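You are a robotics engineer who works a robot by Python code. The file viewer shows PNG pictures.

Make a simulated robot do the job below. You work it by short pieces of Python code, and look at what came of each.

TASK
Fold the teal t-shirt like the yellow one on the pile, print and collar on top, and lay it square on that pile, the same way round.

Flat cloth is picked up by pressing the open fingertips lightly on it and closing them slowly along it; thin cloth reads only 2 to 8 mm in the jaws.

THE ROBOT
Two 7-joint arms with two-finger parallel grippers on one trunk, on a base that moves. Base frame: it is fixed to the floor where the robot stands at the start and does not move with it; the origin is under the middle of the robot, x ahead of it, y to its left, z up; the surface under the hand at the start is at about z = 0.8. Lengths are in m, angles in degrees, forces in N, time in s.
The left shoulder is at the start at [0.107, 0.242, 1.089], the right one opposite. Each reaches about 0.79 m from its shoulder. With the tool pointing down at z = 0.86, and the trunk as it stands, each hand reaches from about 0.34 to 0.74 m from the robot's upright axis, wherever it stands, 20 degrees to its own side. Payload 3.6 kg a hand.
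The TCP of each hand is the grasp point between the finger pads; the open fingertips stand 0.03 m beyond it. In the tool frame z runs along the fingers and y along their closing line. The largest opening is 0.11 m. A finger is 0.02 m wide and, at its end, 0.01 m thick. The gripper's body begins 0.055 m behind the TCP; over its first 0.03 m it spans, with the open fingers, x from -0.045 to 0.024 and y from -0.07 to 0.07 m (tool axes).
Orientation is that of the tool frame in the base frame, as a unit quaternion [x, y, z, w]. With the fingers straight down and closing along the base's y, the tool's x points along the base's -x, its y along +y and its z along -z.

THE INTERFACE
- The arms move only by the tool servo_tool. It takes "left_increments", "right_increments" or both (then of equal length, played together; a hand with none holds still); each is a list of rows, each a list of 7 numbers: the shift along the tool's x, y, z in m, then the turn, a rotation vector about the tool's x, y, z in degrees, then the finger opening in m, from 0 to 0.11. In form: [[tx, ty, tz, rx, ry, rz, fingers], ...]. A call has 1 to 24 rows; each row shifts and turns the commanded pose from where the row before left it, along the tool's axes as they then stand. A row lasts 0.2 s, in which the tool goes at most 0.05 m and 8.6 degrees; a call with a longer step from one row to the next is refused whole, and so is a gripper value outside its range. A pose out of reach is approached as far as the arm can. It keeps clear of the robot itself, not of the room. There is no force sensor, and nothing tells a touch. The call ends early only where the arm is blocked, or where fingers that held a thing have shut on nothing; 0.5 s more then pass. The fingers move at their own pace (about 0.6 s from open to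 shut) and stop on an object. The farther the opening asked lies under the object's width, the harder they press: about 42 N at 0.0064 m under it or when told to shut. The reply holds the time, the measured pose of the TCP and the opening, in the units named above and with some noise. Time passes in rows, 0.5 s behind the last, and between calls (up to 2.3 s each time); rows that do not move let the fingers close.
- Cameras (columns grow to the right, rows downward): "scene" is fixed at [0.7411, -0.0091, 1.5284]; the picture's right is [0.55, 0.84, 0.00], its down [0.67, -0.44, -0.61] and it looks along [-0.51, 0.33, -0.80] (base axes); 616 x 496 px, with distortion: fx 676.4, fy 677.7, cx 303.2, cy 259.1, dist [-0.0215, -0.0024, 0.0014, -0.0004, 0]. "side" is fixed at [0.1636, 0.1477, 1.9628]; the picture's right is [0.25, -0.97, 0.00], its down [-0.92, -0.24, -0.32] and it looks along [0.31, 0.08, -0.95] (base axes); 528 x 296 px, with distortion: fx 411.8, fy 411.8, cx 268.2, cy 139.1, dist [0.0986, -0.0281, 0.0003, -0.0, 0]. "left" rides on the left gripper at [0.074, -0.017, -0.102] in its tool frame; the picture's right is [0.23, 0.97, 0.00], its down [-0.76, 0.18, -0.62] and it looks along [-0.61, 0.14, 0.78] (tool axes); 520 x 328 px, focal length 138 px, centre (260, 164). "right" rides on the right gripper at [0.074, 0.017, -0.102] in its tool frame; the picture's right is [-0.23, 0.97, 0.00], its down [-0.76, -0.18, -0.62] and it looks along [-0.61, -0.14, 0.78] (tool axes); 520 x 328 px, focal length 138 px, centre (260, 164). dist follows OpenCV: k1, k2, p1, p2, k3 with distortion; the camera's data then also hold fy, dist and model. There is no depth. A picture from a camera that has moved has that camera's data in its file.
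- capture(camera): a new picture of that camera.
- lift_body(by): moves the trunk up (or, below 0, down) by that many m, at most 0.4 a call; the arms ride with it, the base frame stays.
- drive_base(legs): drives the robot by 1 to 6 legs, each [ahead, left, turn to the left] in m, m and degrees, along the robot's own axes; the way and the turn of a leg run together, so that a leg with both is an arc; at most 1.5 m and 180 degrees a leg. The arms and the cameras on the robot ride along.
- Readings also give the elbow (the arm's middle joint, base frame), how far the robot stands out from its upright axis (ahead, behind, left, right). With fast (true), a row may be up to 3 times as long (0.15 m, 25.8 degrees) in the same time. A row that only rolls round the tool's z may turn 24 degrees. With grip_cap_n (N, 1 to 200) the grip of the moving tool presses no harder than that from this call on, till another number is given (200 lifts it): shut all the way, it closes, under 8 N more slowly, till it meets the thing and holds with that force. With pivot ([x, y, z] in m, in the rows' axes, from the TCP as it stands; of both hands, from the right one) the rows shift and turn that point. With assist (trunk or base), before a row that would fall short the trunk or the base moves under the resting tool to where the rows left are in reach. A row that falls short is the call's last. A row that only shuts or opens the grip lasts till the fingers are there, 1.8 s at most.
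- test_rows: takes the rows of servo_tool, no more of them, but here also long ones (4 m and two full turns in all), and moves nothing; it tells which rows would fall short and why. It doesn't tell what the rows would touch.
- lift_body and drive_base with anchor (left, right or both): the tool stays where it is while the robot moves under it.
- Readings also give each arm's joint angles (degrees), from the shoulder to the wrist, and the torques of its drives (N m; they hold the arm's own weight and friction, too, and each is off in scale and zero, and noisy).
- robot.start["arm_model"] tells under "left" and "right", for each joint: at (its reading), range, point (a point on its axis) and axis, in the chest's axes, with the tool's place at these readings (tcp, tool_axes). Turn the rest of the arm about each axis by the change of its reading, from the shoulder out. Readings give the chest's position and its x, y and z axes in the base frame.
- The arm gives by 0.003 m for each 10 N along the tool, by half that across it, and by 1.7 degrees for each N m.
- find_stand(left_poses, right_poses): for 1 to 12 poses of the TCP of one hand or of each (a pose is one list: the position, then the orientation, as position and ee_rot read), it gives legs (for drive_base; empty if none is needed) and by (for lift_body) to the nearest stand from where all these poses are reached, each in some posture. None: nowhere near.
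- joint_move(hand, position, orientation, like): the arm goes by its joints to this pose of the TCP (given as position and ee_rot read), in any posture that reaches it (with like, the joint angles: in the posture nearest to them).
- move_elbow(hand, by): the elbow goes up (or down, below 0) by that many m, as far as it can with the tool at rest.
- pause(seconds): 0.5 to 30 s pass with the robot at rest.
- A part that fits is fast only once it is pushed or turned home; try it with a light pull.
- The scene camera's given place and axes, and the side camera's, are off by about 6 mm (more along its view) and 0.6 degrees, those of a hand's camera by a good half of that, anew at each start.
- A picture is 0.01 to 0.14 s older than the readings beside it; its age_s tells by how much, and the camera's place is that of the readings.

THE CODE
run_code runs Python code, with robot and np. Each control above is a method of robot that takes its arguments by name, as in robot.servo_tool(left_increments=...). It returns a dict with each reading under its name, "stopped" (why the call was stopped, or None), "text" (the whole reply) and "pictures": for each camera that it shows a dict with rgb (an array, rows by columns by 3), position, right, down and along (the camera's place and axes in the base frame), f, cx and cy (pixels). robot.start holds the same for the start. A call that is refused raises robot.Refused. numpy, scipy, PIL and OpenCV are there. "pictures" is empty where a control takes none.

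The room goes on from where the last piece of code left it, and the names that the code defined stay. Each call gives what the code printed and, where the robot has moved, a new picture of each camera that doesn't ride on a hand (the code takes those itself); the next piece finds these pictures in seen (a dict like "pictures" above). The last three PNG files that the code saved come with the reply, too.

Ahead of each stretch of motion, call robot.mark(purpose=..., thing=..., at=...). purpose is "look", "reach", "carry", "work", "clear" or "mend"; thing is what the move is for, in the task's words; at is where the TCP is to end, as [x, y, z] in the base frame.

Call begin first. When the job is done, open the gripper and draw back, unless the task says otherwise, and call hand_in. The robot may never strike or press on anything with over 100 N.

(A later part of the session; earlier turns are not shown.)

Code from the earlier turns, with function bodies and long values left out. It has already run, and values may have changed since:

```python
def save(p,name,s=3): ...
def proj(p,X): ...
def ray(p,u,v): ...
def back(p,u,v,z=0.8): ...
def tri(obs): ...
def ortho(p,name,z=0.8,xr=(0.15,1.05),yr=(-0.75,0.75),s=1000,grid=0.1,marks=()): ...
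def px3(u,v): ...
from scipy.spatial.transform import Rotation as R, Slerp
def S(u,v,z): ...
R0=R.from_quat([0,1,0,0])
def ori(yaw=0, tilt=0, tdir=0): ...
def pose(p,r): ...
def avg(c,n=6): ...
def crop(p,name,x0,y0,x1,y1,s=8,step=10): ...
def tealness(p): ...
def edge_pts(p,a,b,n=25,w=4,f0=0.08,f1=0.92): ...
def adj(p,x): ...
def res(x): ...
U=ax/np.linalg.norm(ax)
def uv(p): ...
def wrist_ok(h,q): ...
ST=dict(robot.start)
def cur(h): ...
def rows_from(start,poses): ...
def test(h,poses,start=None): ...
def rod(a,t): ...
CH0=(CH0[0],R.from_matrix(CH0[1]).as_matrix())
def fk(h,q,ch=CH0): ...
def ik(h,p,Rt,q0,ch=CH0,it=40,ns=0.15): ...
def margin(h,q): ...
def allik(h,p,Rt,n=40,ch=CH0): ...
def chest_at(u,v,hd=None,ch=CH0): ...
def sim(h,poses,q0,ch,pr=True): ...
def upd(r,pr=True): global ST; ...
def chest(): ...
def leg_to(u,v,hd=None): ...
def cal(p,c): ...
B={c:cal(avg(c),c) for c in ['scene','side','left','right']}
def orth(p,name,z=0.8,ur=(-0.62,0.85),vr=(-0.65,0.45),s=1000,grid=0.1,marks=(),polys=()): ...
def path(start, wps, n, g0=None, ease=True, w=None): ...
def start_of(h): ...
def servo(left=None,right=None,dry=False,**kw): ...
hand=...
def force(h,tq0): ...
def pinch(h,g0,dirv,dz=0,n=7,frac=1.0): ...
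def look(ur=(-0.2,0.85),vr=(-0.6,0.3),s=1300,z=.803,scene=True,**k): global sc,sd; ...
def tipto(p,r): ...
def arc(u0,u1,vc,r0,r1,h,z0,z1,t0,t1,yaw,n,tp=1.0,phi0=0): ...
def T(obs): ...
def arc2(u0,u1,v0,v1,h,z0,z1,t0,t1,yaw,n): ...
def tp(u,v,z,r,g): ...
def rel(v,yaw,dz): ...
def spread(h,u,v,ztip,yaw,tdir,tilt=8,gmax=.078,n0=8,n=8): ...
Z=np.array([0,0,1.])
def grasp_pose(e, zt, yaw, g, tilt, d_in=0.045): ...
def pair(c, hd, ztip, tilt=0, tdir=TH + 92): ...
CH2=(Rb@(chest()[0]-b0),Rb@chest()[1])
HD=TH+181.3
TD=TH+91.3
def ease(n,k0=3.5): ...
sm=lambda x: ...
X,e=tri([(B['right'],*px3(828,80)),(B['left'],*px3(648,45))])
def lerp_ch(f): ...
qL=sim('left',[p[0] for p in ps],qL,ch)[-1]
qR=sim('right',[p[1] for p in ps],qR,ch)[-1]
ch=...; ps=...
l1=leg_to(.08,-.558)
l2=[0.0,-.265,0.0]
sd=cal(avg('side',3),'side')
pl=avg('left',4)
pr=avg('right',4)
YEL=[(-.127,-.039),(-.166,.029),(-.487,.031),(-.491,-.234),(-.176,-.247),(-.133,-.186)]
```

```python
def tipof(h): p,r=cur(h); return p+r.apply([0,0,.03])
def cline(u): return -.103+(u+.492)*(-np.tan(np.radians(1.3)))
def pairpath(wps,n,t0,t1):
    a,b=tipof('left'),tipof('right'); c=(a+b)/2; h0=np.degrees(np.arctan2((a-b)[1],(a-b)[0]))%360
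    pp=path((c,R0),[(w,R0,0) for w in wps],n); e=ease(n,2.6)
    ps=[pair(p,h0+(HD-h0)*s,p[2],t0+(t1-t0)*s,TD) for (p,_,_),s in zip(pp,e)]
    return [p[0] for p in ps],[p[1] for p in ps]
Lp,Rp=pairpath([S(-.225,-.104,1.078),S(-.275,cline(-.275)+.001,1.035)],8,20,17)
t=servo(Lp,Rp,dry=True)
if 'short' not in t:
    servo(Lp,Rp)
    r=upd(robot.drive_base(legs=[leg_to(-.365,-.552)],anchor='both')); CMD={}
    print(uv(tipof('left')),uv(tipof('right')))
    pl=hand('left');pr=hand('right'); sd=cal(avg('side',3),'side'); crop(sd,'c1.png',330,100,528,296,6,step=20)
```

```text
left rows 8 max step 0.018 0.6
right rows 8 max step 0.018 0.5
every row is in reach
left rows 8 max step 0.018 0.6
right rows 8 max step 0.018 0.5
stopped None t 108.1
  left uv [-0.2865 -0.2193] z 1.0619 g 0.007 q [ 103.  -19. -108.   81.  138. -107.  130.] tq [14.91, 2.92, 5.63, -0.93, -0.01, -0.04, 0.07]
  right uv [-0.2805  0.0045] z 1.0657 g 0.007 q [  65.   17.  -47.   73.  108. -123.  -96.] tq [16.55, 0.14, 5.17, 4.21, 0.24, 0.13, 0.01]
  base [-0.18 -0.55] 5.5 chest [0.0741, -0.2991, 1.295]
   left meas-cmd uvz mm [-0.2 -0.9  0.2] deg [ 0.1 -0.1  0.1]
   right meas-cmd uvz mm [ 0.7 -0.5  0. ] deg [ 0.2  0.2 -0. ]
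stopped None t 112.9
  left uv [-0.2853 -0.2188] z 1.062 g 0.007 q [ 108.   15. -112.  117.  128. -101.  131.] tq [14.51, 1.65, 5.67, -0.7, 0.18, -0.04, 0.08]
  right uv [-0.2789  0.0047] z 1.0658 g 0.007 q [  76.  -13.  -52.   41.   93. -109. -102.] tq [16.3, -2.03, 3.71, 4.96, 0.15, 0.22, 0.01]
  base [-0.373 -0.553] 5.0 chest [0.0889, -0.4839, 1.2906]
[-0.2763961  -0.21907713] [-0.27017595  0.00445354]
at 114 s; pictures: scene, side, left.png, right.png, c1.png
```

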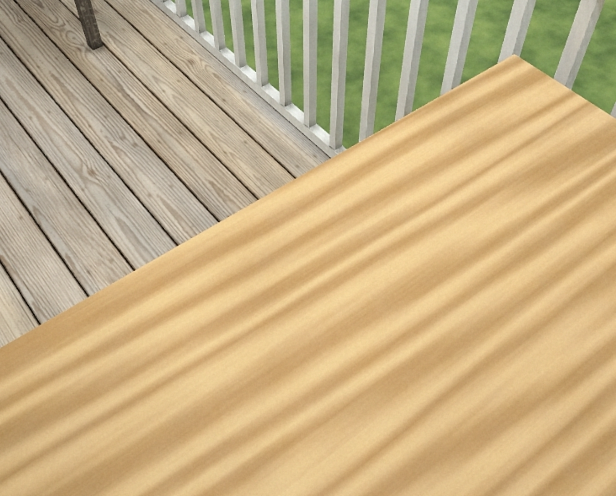

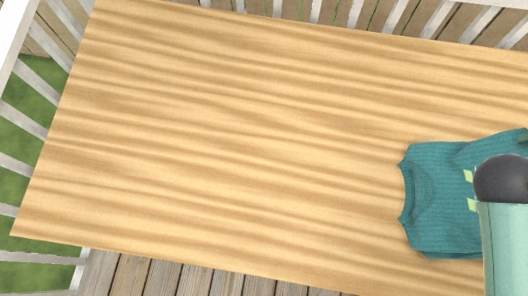

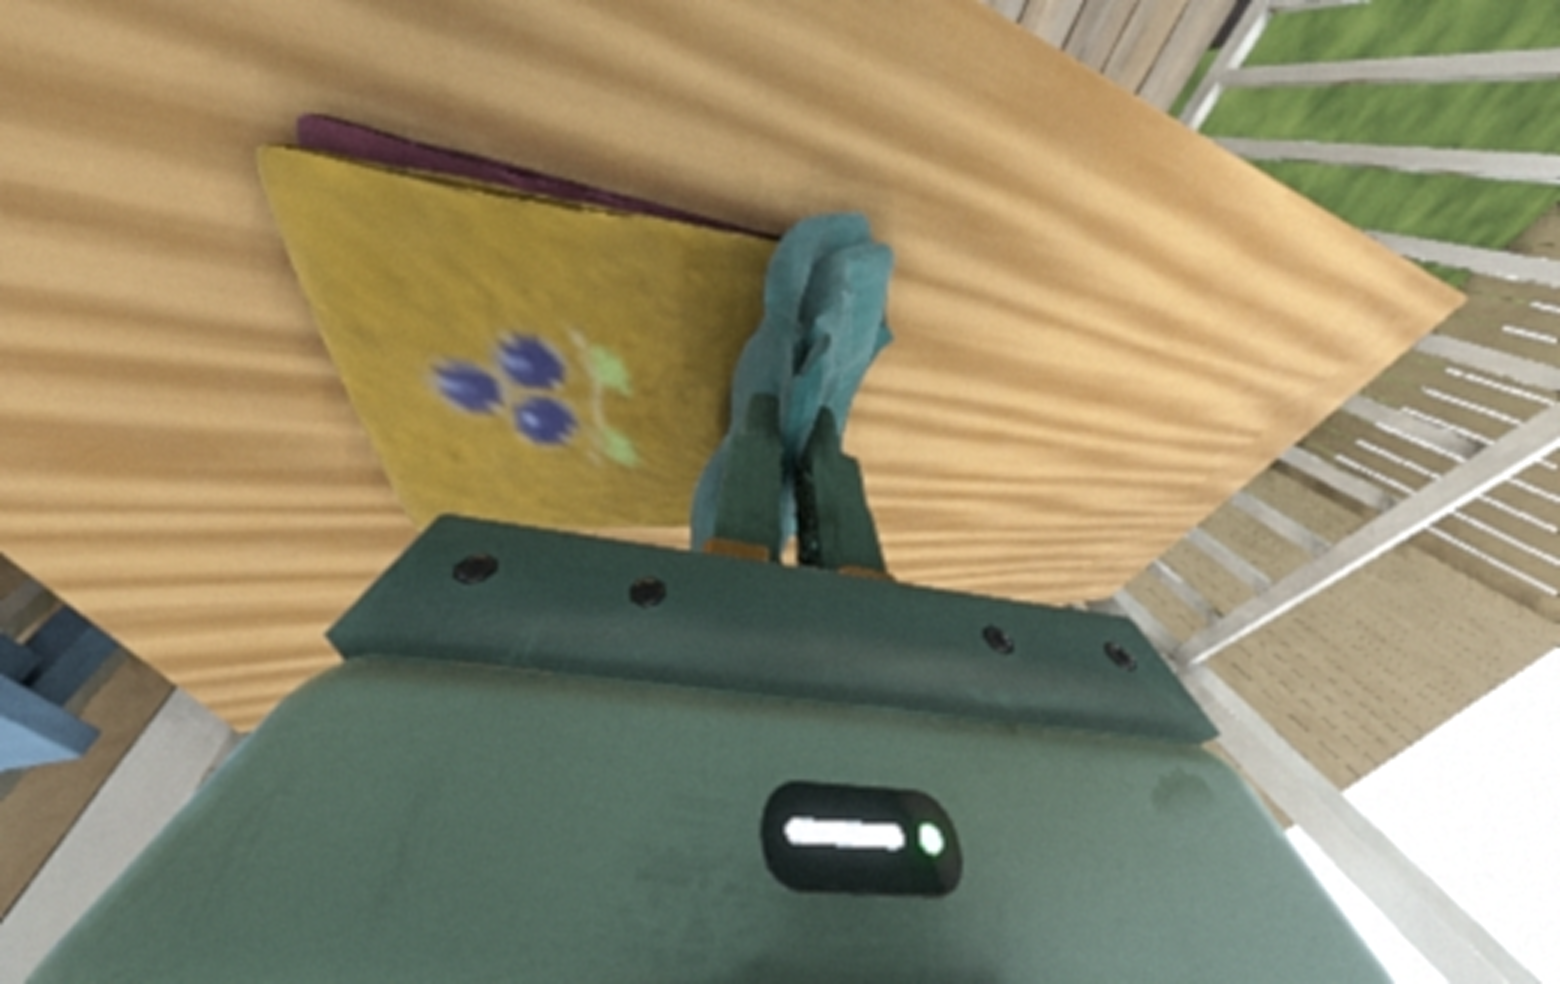

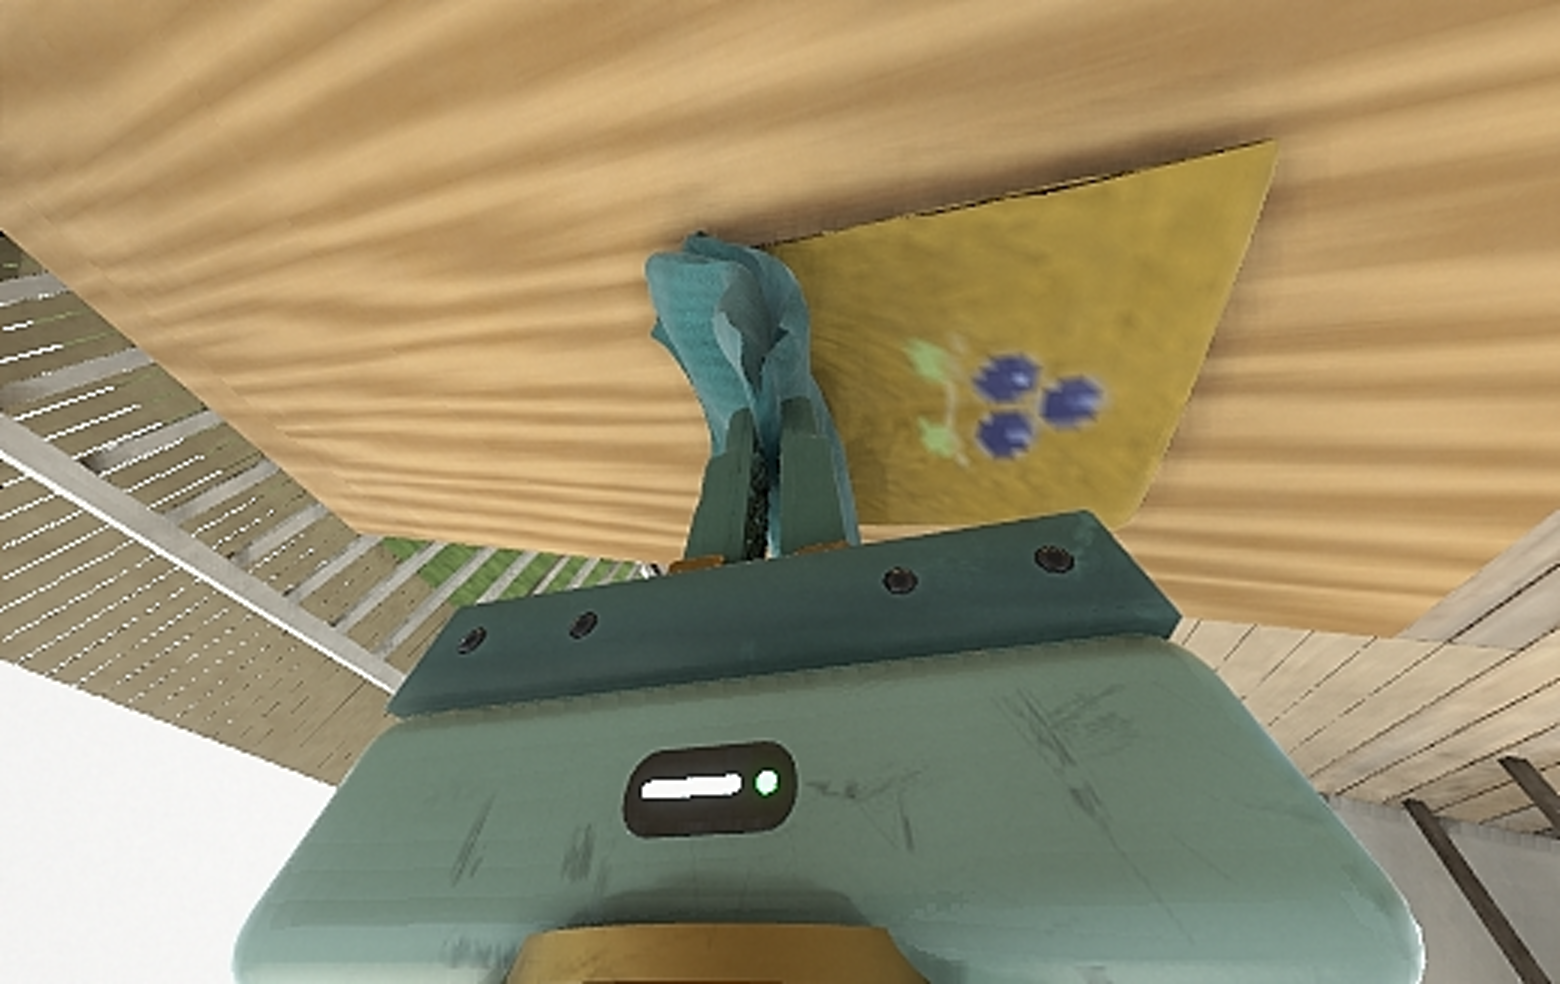

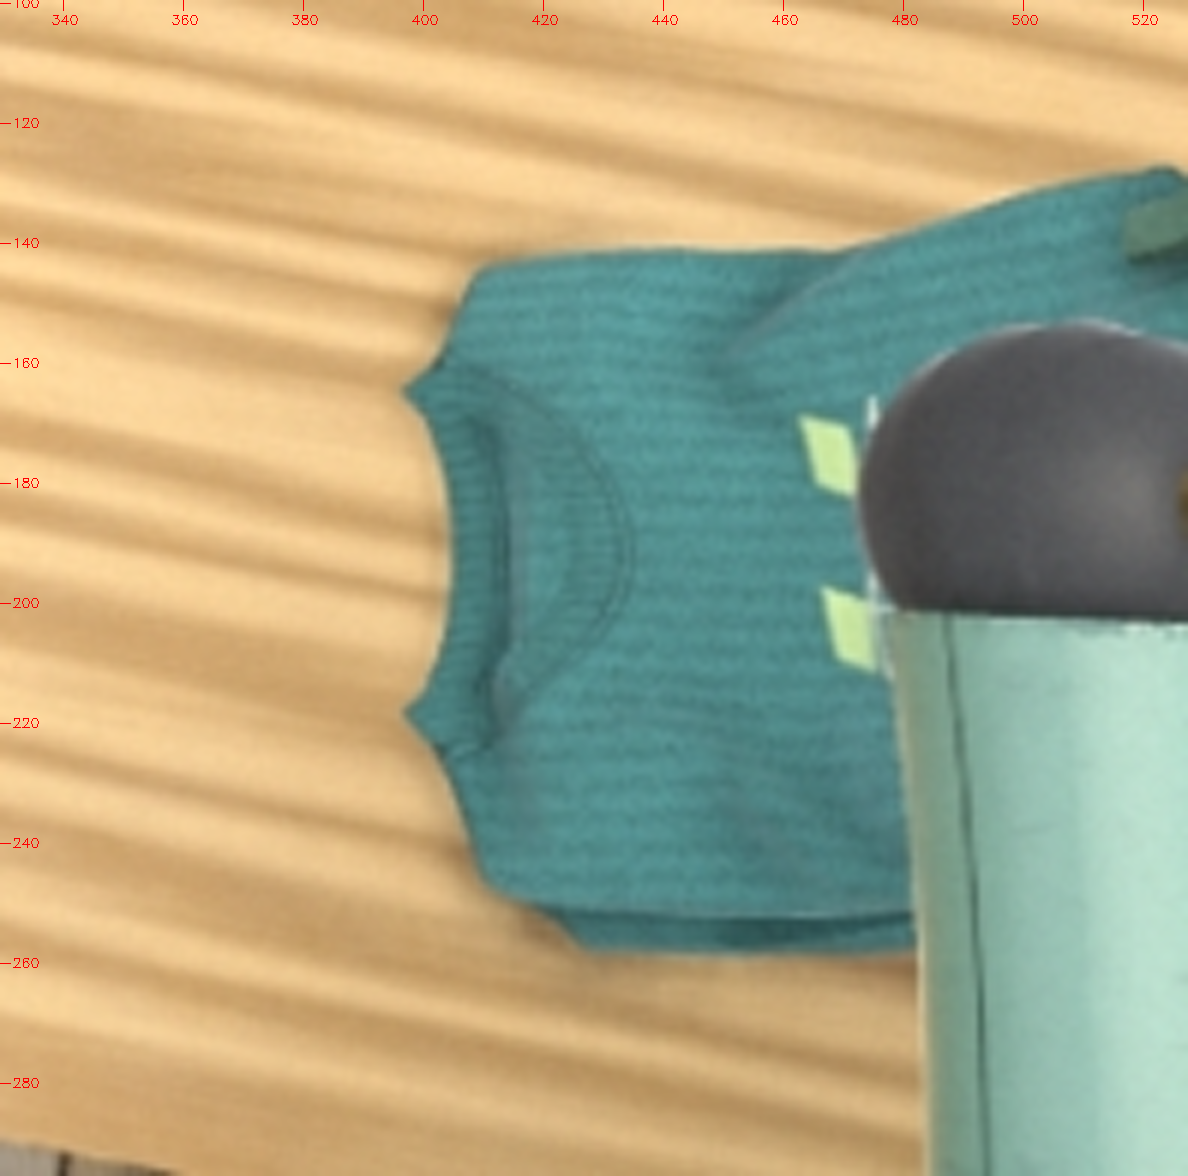

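```python
Lp,Rp=pairpath([S(-.345,cline(-.345),1.008),S(-.415,cline(-.415),.93),S(-.447,cline(-.447),.862)],14,17,22)
t=servo(Lp,Rp,dry=True)
if 'short' not in t:
    servo(Lp,Rp)
    pl=hand('left');pr=hand('right'); sd=cal(avg('side',4),'side')
    orth(sd,'a.png',z=.835,ur=(-.58,-.02),vr=(-.33,.12),s=2000,grid=.05,polys=[YEL])
```

```text
left rows 14 max step 0.022 0.4
right rows 14 max step 0.022 0.4
every row is in reach
left rows 14 max step 0.022 0.4
right rows 14 max step 0.022 0.4
stopped None t 117.1
  left uv [-0.4611 -0.216 ] z 0.8882 g 0.007 q [  72.  -22. -112.   61.  114. -110.  126.] tq [12.85, -2.59, 4.47, 0.97, -0.06, 0.06, 0.05]
  right uv [-0.4557  0.0076] z 0.8922 g 0.007 q [  54.    9.  -45.   52.   86.  -94. -129.] tq [14.89, -0.08, 3.57, 5.28, 0.05, 0.15, 0.01]
  base [-0.373 -0.553] 5.0 chest [0.0888, -0.484, 1.2906]
   left meas-cmd uvz mm [-0.4 -0.5  0.4] deg [ 0.2 -0.  -0. ]
   right meas-cmd uvz mm [ 0.  -0.3  0.4] deg [-0.1  0.1  0.1]
at 119 s; pictures: scene, side, left.png, right.png, a.png
```

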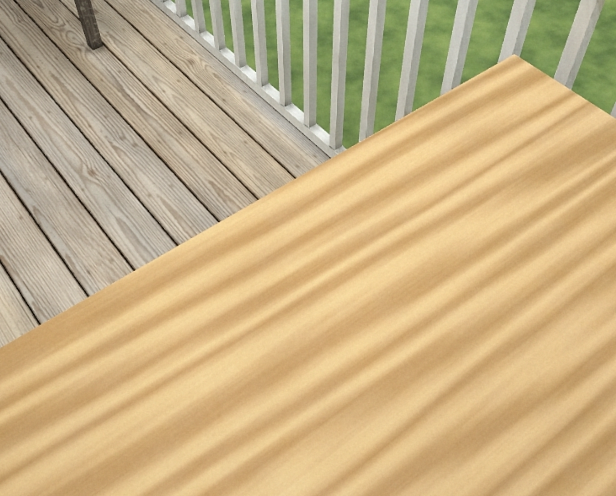

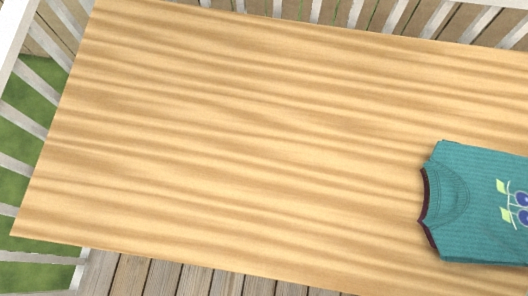

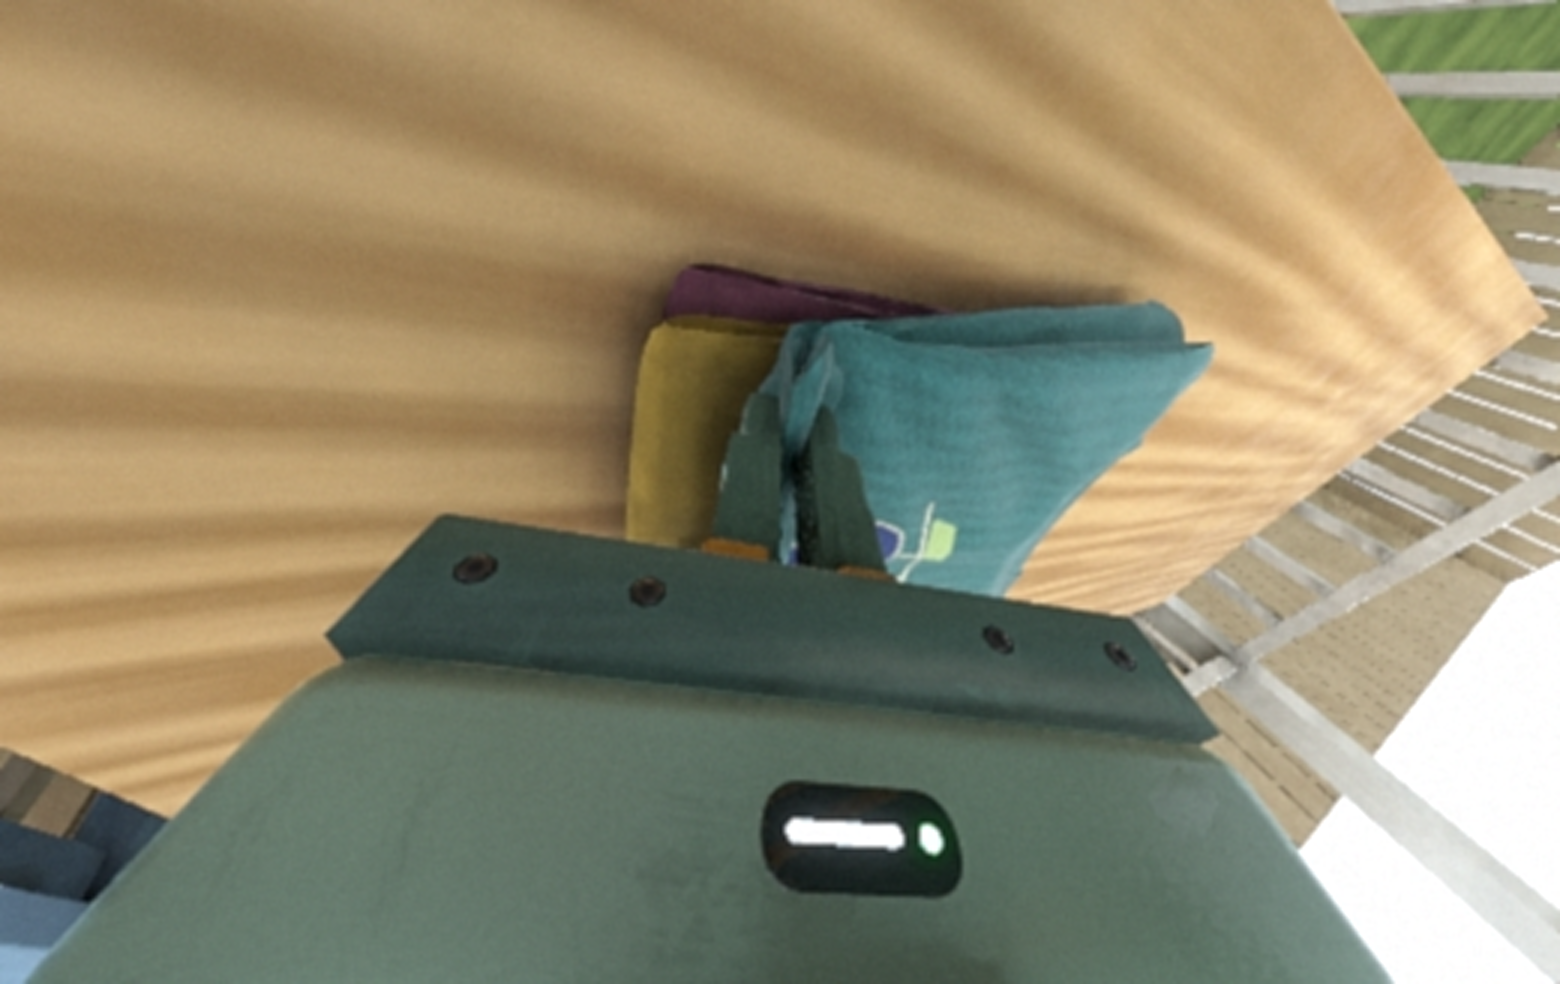

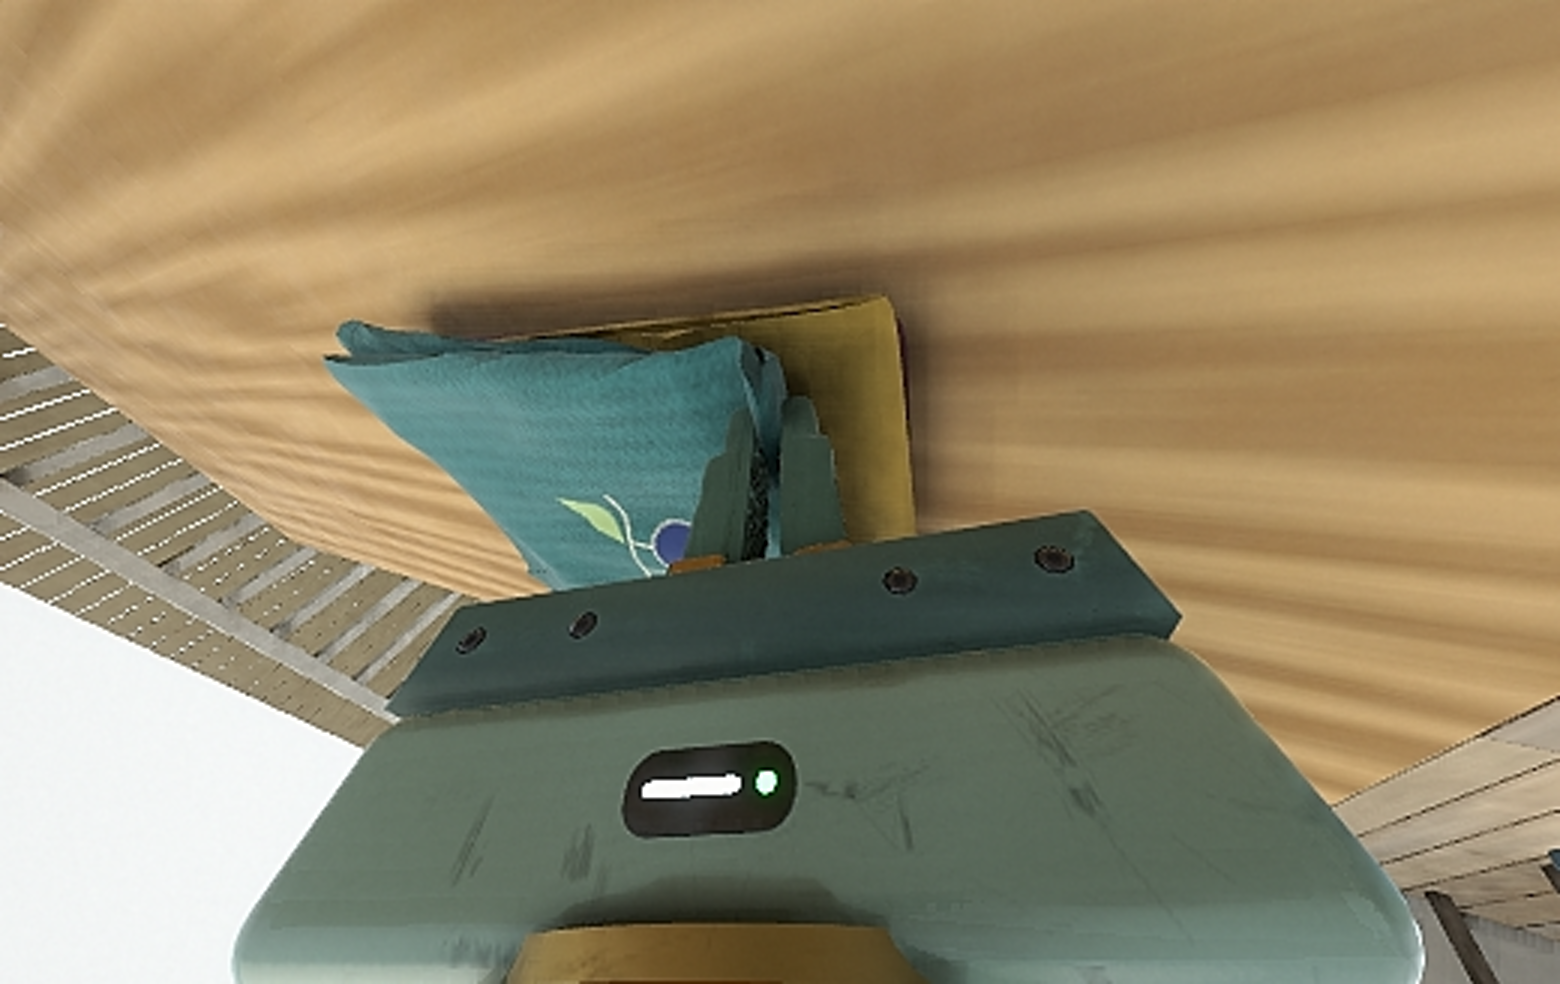

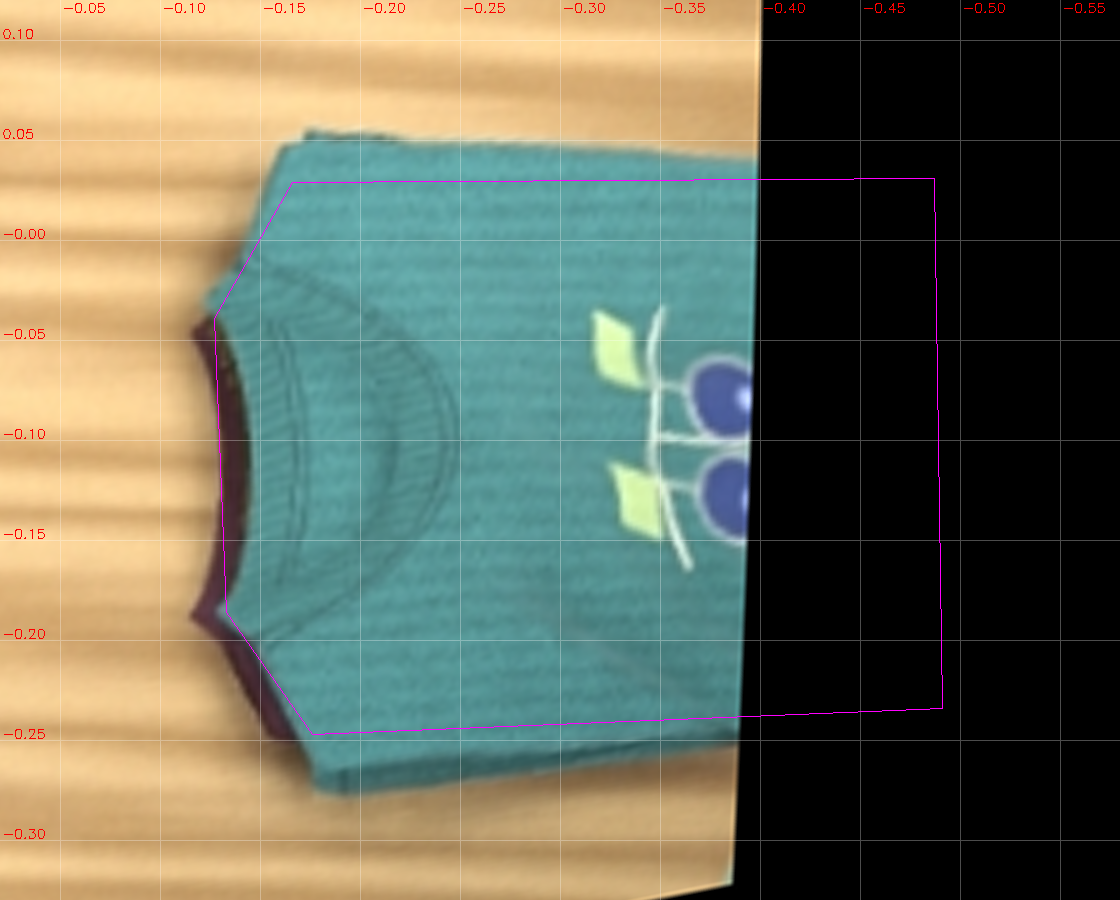

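```python
Lp,Rp=pairpath([S(-.455,cline(-.455),.839)],4,22,18)
def release(P_):
    p,r,_=P_[-1]; yv=r.apply([0,1,0]); yv=yv*np.sign(-yv@U)
    o=[(p+yv*.003+[0,0,.001],r,.016),(p+yv*.007+[0,0,.003],r,.026)]
    return P_+o
Lp=release(Lp);Rp=release(Rp)
Lp+=path(Lp[-1][:2],[(Lp[-1][0]+.03*Z-.008*U,ori(HD-180,12,TD),.03),(Lp[-1][0]+.06*Z-.002*U,ori(HD-180,4,TD),.03)],6,g0=.026)
Rp+=path(Rp[-1][:2],[(Rp[-1][0]+.03*Z-.008*U,ori(HD,12,TD),.03),(Rp[-1][0]+.06*Z-.002*U,ori(HD,4,TD),.03)],6,g0=.026)
t=servo(Lp,Rp,dry=True)
if 'short' not in t:
    servo(Lp[:4],Rp[:4])
    robot.mark(purpose='clear',thing='folded teal t-shirt on the pile',at=list(map(float,Lp[-1][0])))
    servo(Lp[4:],Rp[4:])
    pl=hand('left');pr=hand('right'); sd=cal(avg('side',4),'side')
    orth(sd,'a.png',z=.84,ur=(-.58,-.02),vr=(-.33,.12),s=2000,grid=.05,polys=[YEL])
```

```text
left rows 12 max step 0.014 3.6
right rows 12 max step 0.014 3.6
every row is in reach
left rows 4 max step 0.008 1.3
right rows 4 max step 0.008 1.3
stopped None t 122.7
  left uv [-0.4672 -0.2156] z 0.8732 g 0.0077 q [  70.  -21. -112.   59.  109. -106.  122.] tq [6.11, -2.55, 2.62, 1.2, 0.55, 1.78, 0.11]
  right uv [-0.4604  0.0083] z 0.8776 g 0.0083 q [  54.    8.  -47.   48.   83.  -92. -130.] tq [8.26, 1.3, 0.78, 1.06, -0.89, -0.6, 0.09]
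  base [-0.373 -0.553] 5.0 chest [0.0864, -0.4834, 1.2909]
   left meas-cmd uvz mm [-0.4 -0.2  7.7] deg [ 0.8 -0.2 -0.2]
   right meas-cmd uvz mm [1.3 0.2 8.1] deg [ 0.7 -0.4  0.1]
left rows 8 max step 0.014 3.6
right rows 8 max step 0.014 3.6
stopped None t 124.9
  left uv [-0.4752 -0.2155] z 0.927 g 0.0285 q [  76.  -10. -104.   81.  104.  -97.  125.] tq [14.23, -2.36, 5.9, 1.62, 0.08, -0.1, -0.06]
  right uv [-0.471  0.008] z 0.931 g 0.0304 q [  59.    9.  -52.   57.   84. -111. -110.] tq [15.48, -0.94, 4.67, 4.45, 0.06, 0.12, 0.01]
  base [-0.373 -0.553] 5.0 chest [0.089, -0.4841, 1.2906]
   left meas-cmd uvz mm [ 0.2 -0.2  0.6] deg [-0.2  0.  -0. ]
   right meas-cmd uvz mm [-0.7 -0.2  0.6] deg [ 0.2  0.  -0. ]
at 125 s; pictures: scene, side, left.png, right.png, a.png
```

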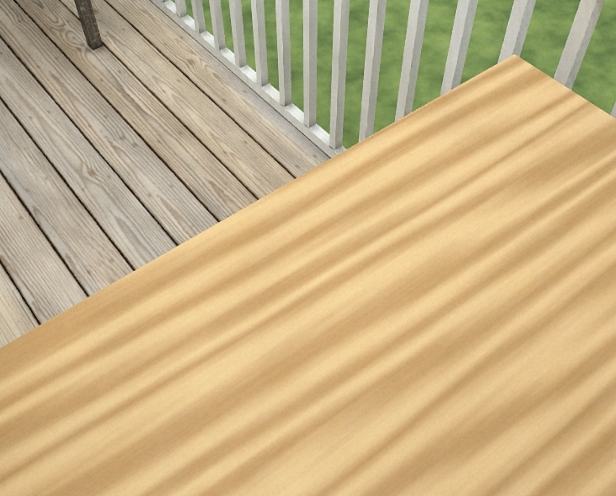

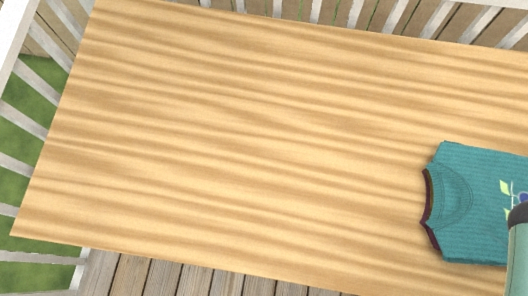

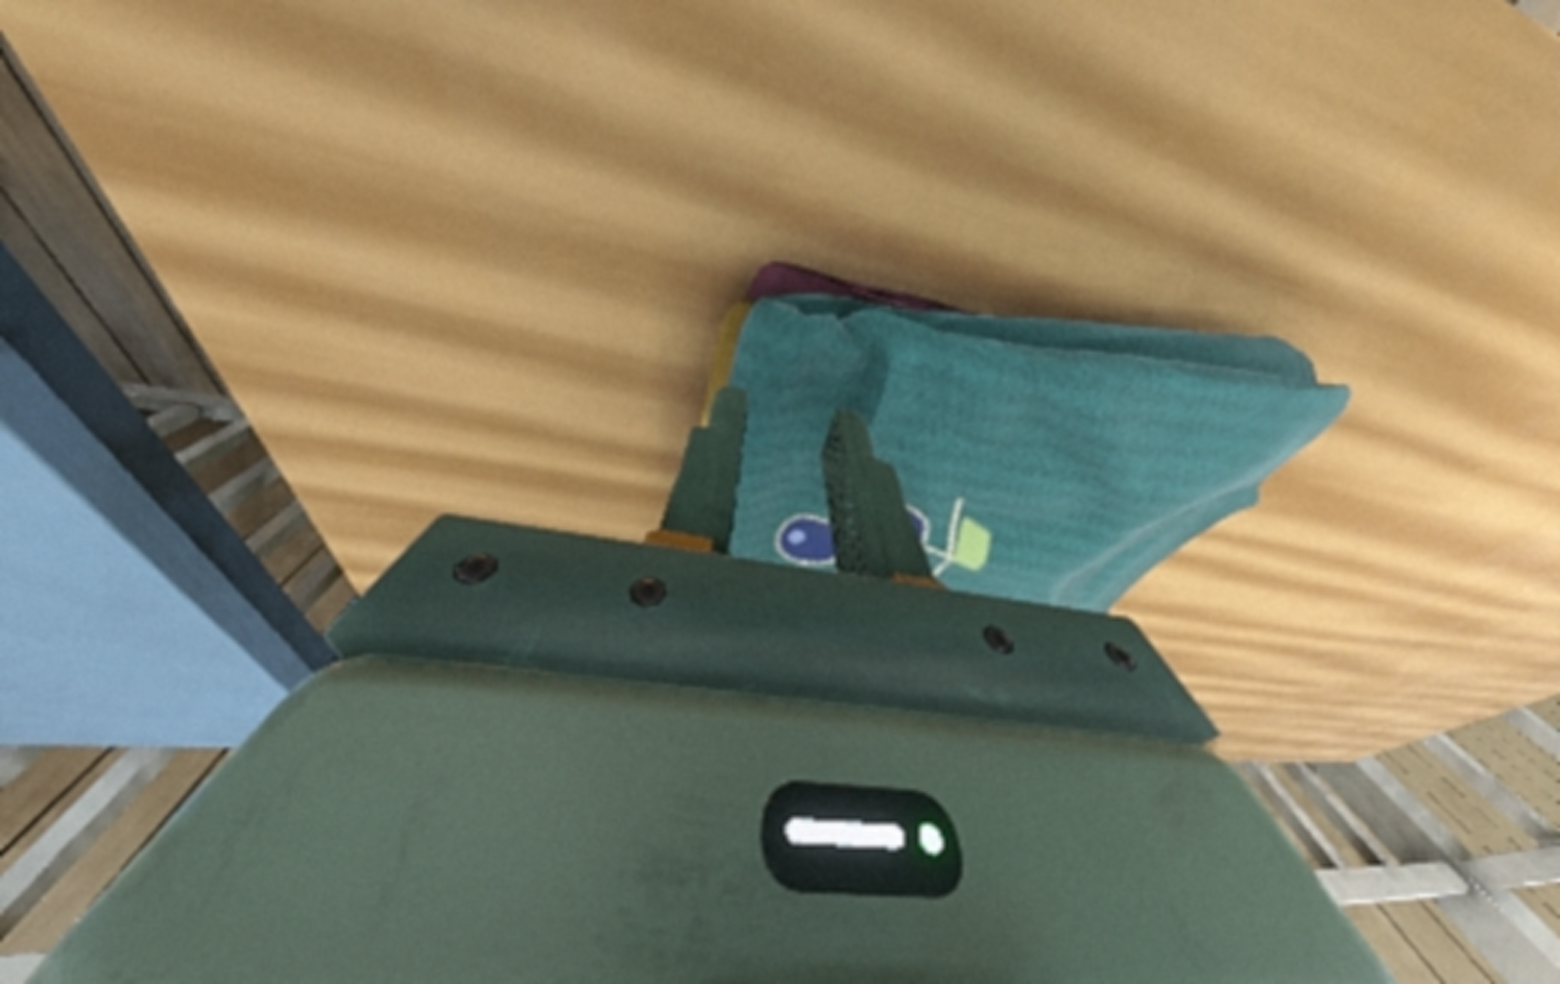

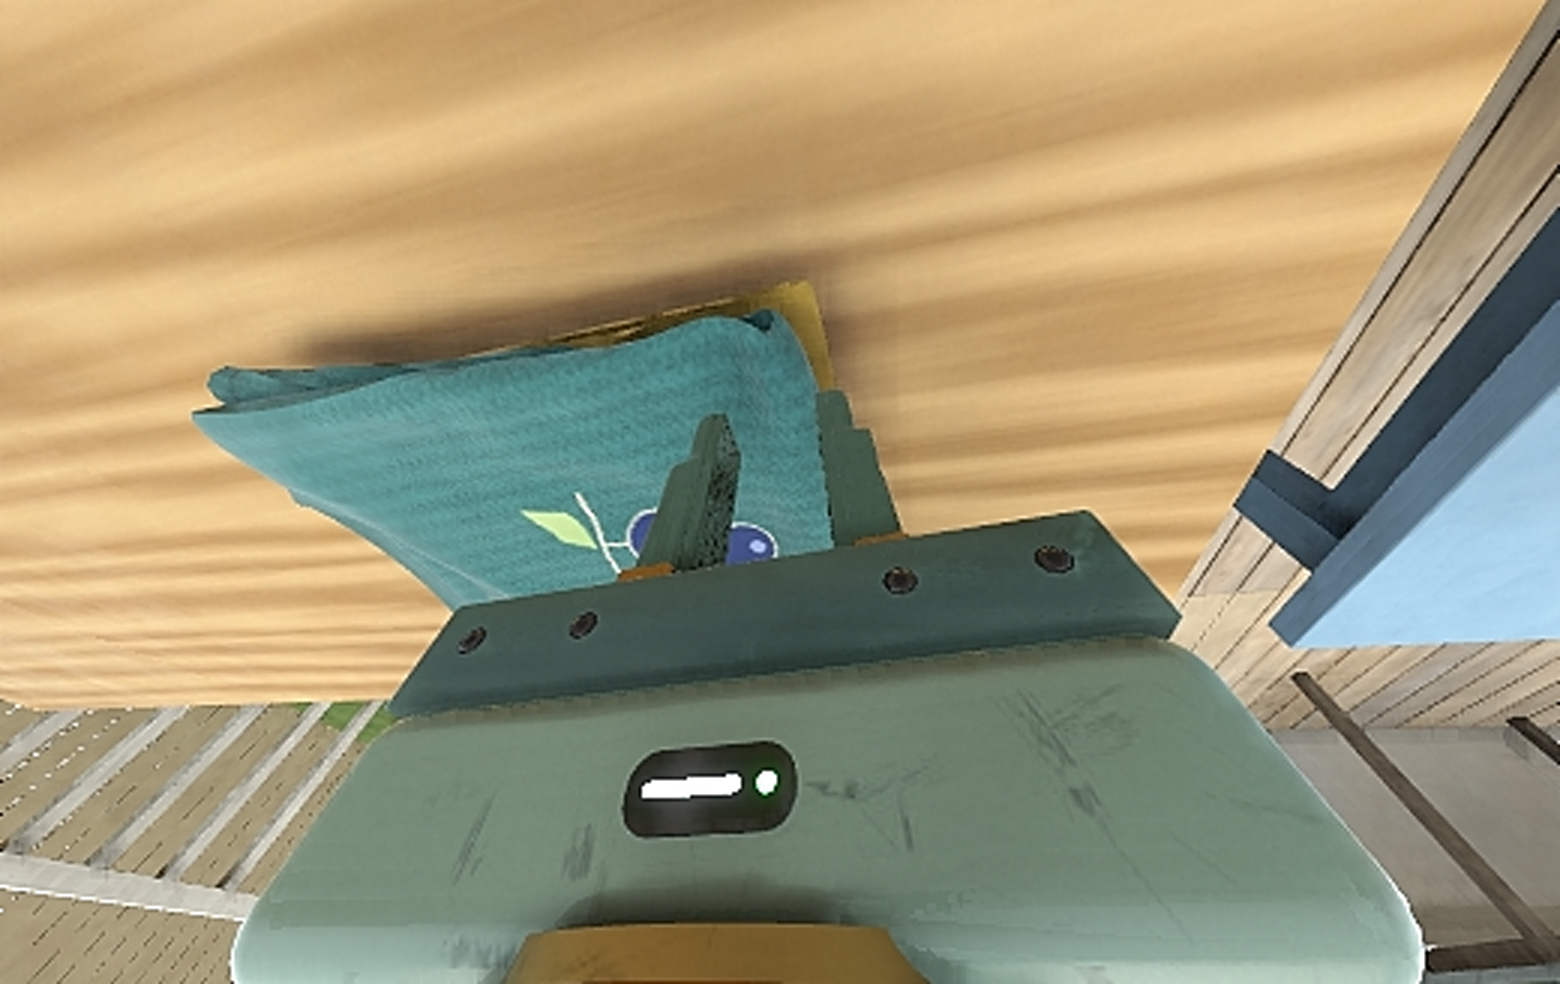

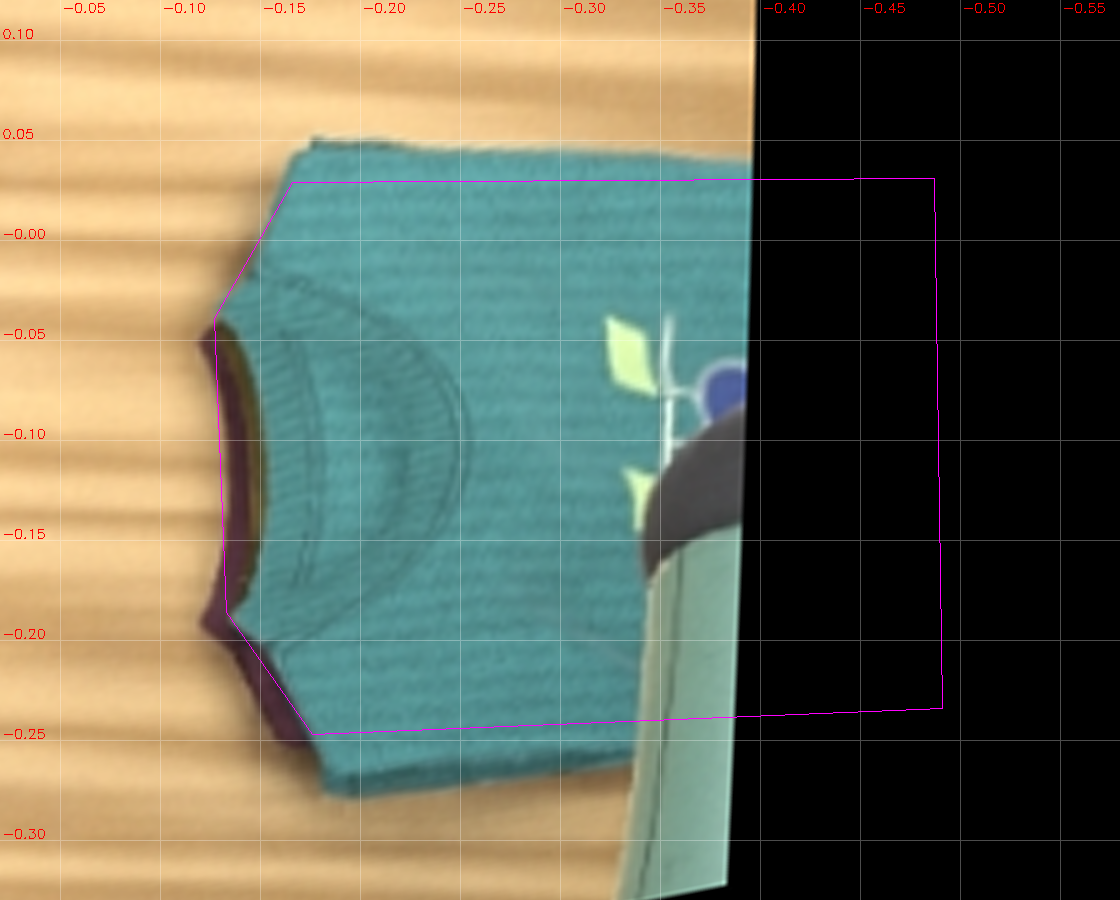

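```python
pl=avg('left',4);pr=avg('right',4)
crop(sd,'c1.png',410,130,528,280,7); crop(pl,'c2.png',225,75,465,195,6,step=20); crop(pr,'c3.png',50,80,290,200,6,step=20)
```

```text
at 125 s; pictures: c1.png, c2.png, c3.png
```

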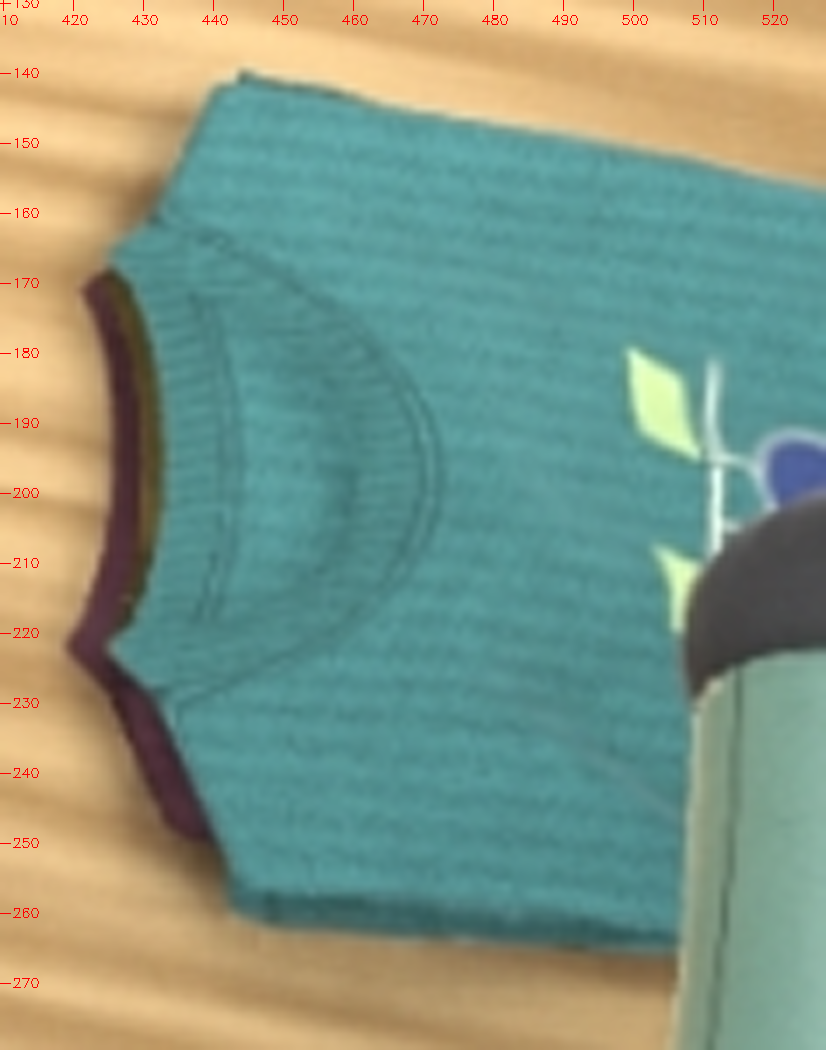

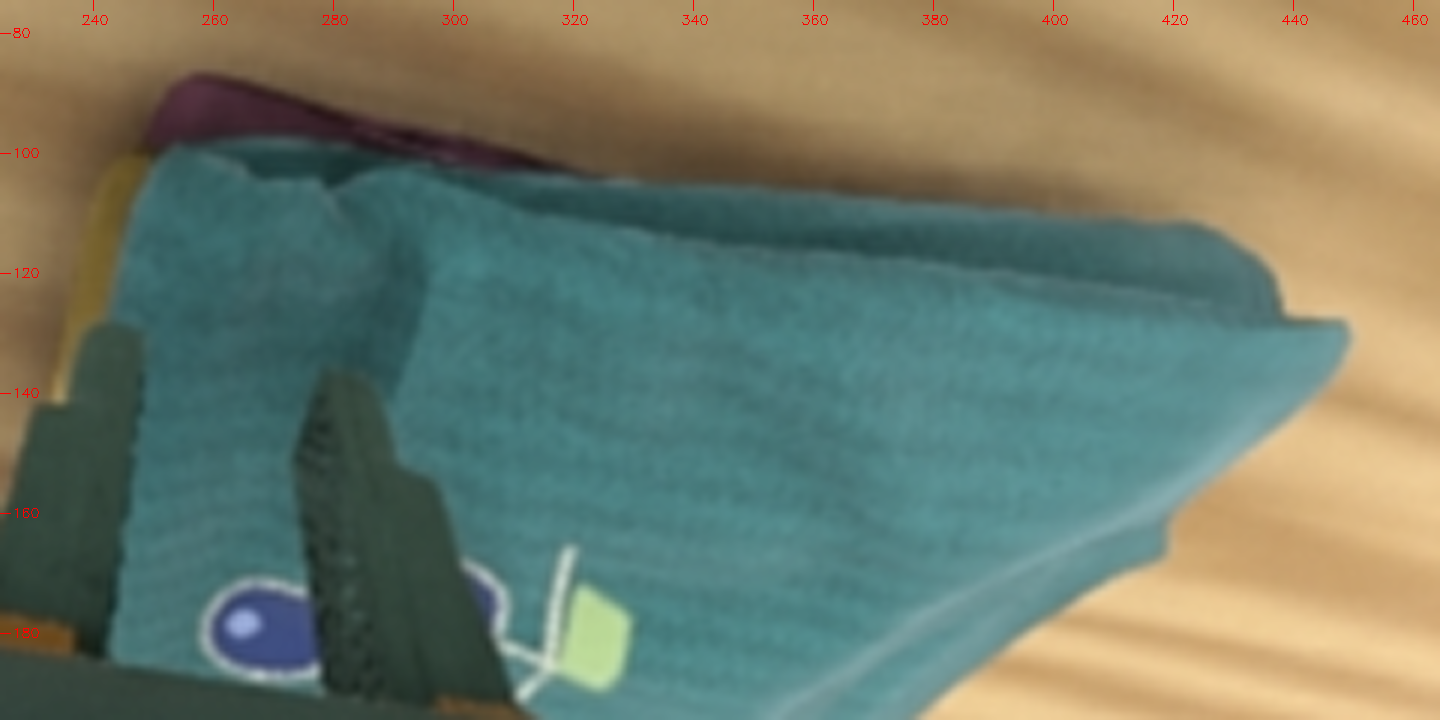

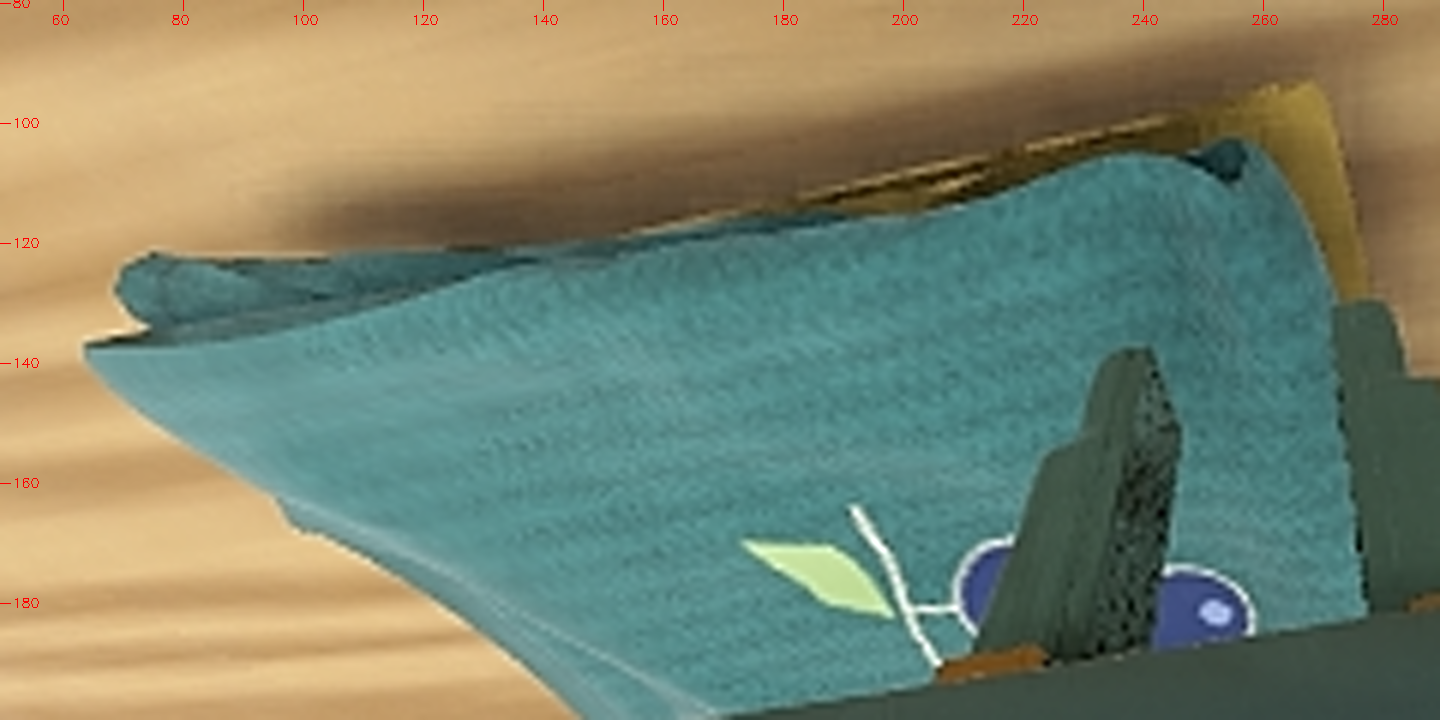

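```python
sd=cal(avg('side',8),'side'); pl=avg('left',6); pr=avg('right',6)
crop(sd,'a.png',390,100,528,290,s=6)
save(pl,'l.png',3); save(pr,'r.png',3)
for nm,ob in (('near sh',[(sd,443,257),(pl,449,129)]),('near hem',[(sd,444,261),(pl,423,112)]),('far sh',[(sd,440,142),(pr,63,137)]),('far hem',[(sd,444,139.5),(pr,75,122)]),('near collar',[(sd,424.5,222),(pl,419,167)]),('far collar',[(sd,425,166.5),(pr,98,167)])):
    print(nm,end=' '); T(ob)
```

```text
near sh [-0.181 -0.271] 0.8458 [array([-0.1,  0.4]), array([-0.6,  0.6])]
near hem [-0.198 -0.279] 0.8081 [array([-0.1,  1.2]), array([-1.5,  1.8])]
far sh [-0.158  0.041] 0.8576 [array([-0.2, -1.8]), array([4.7, 2.1])]
far hem [-0.176  0.056] 0.8396 [array([-0.2, -1.3]), array([3.4, 1.7])]
near collar [-0.134 -0.192] 0.8378 [array([-0.3,  1.1]), array([-1.2,  1.3])]
far collar [-0.126 -0.031] 0.8426 [array([-0.6, -2.2]), array([3.8, 1.6])]
at 125 s; pictures: a.png, l.png, r.png
```

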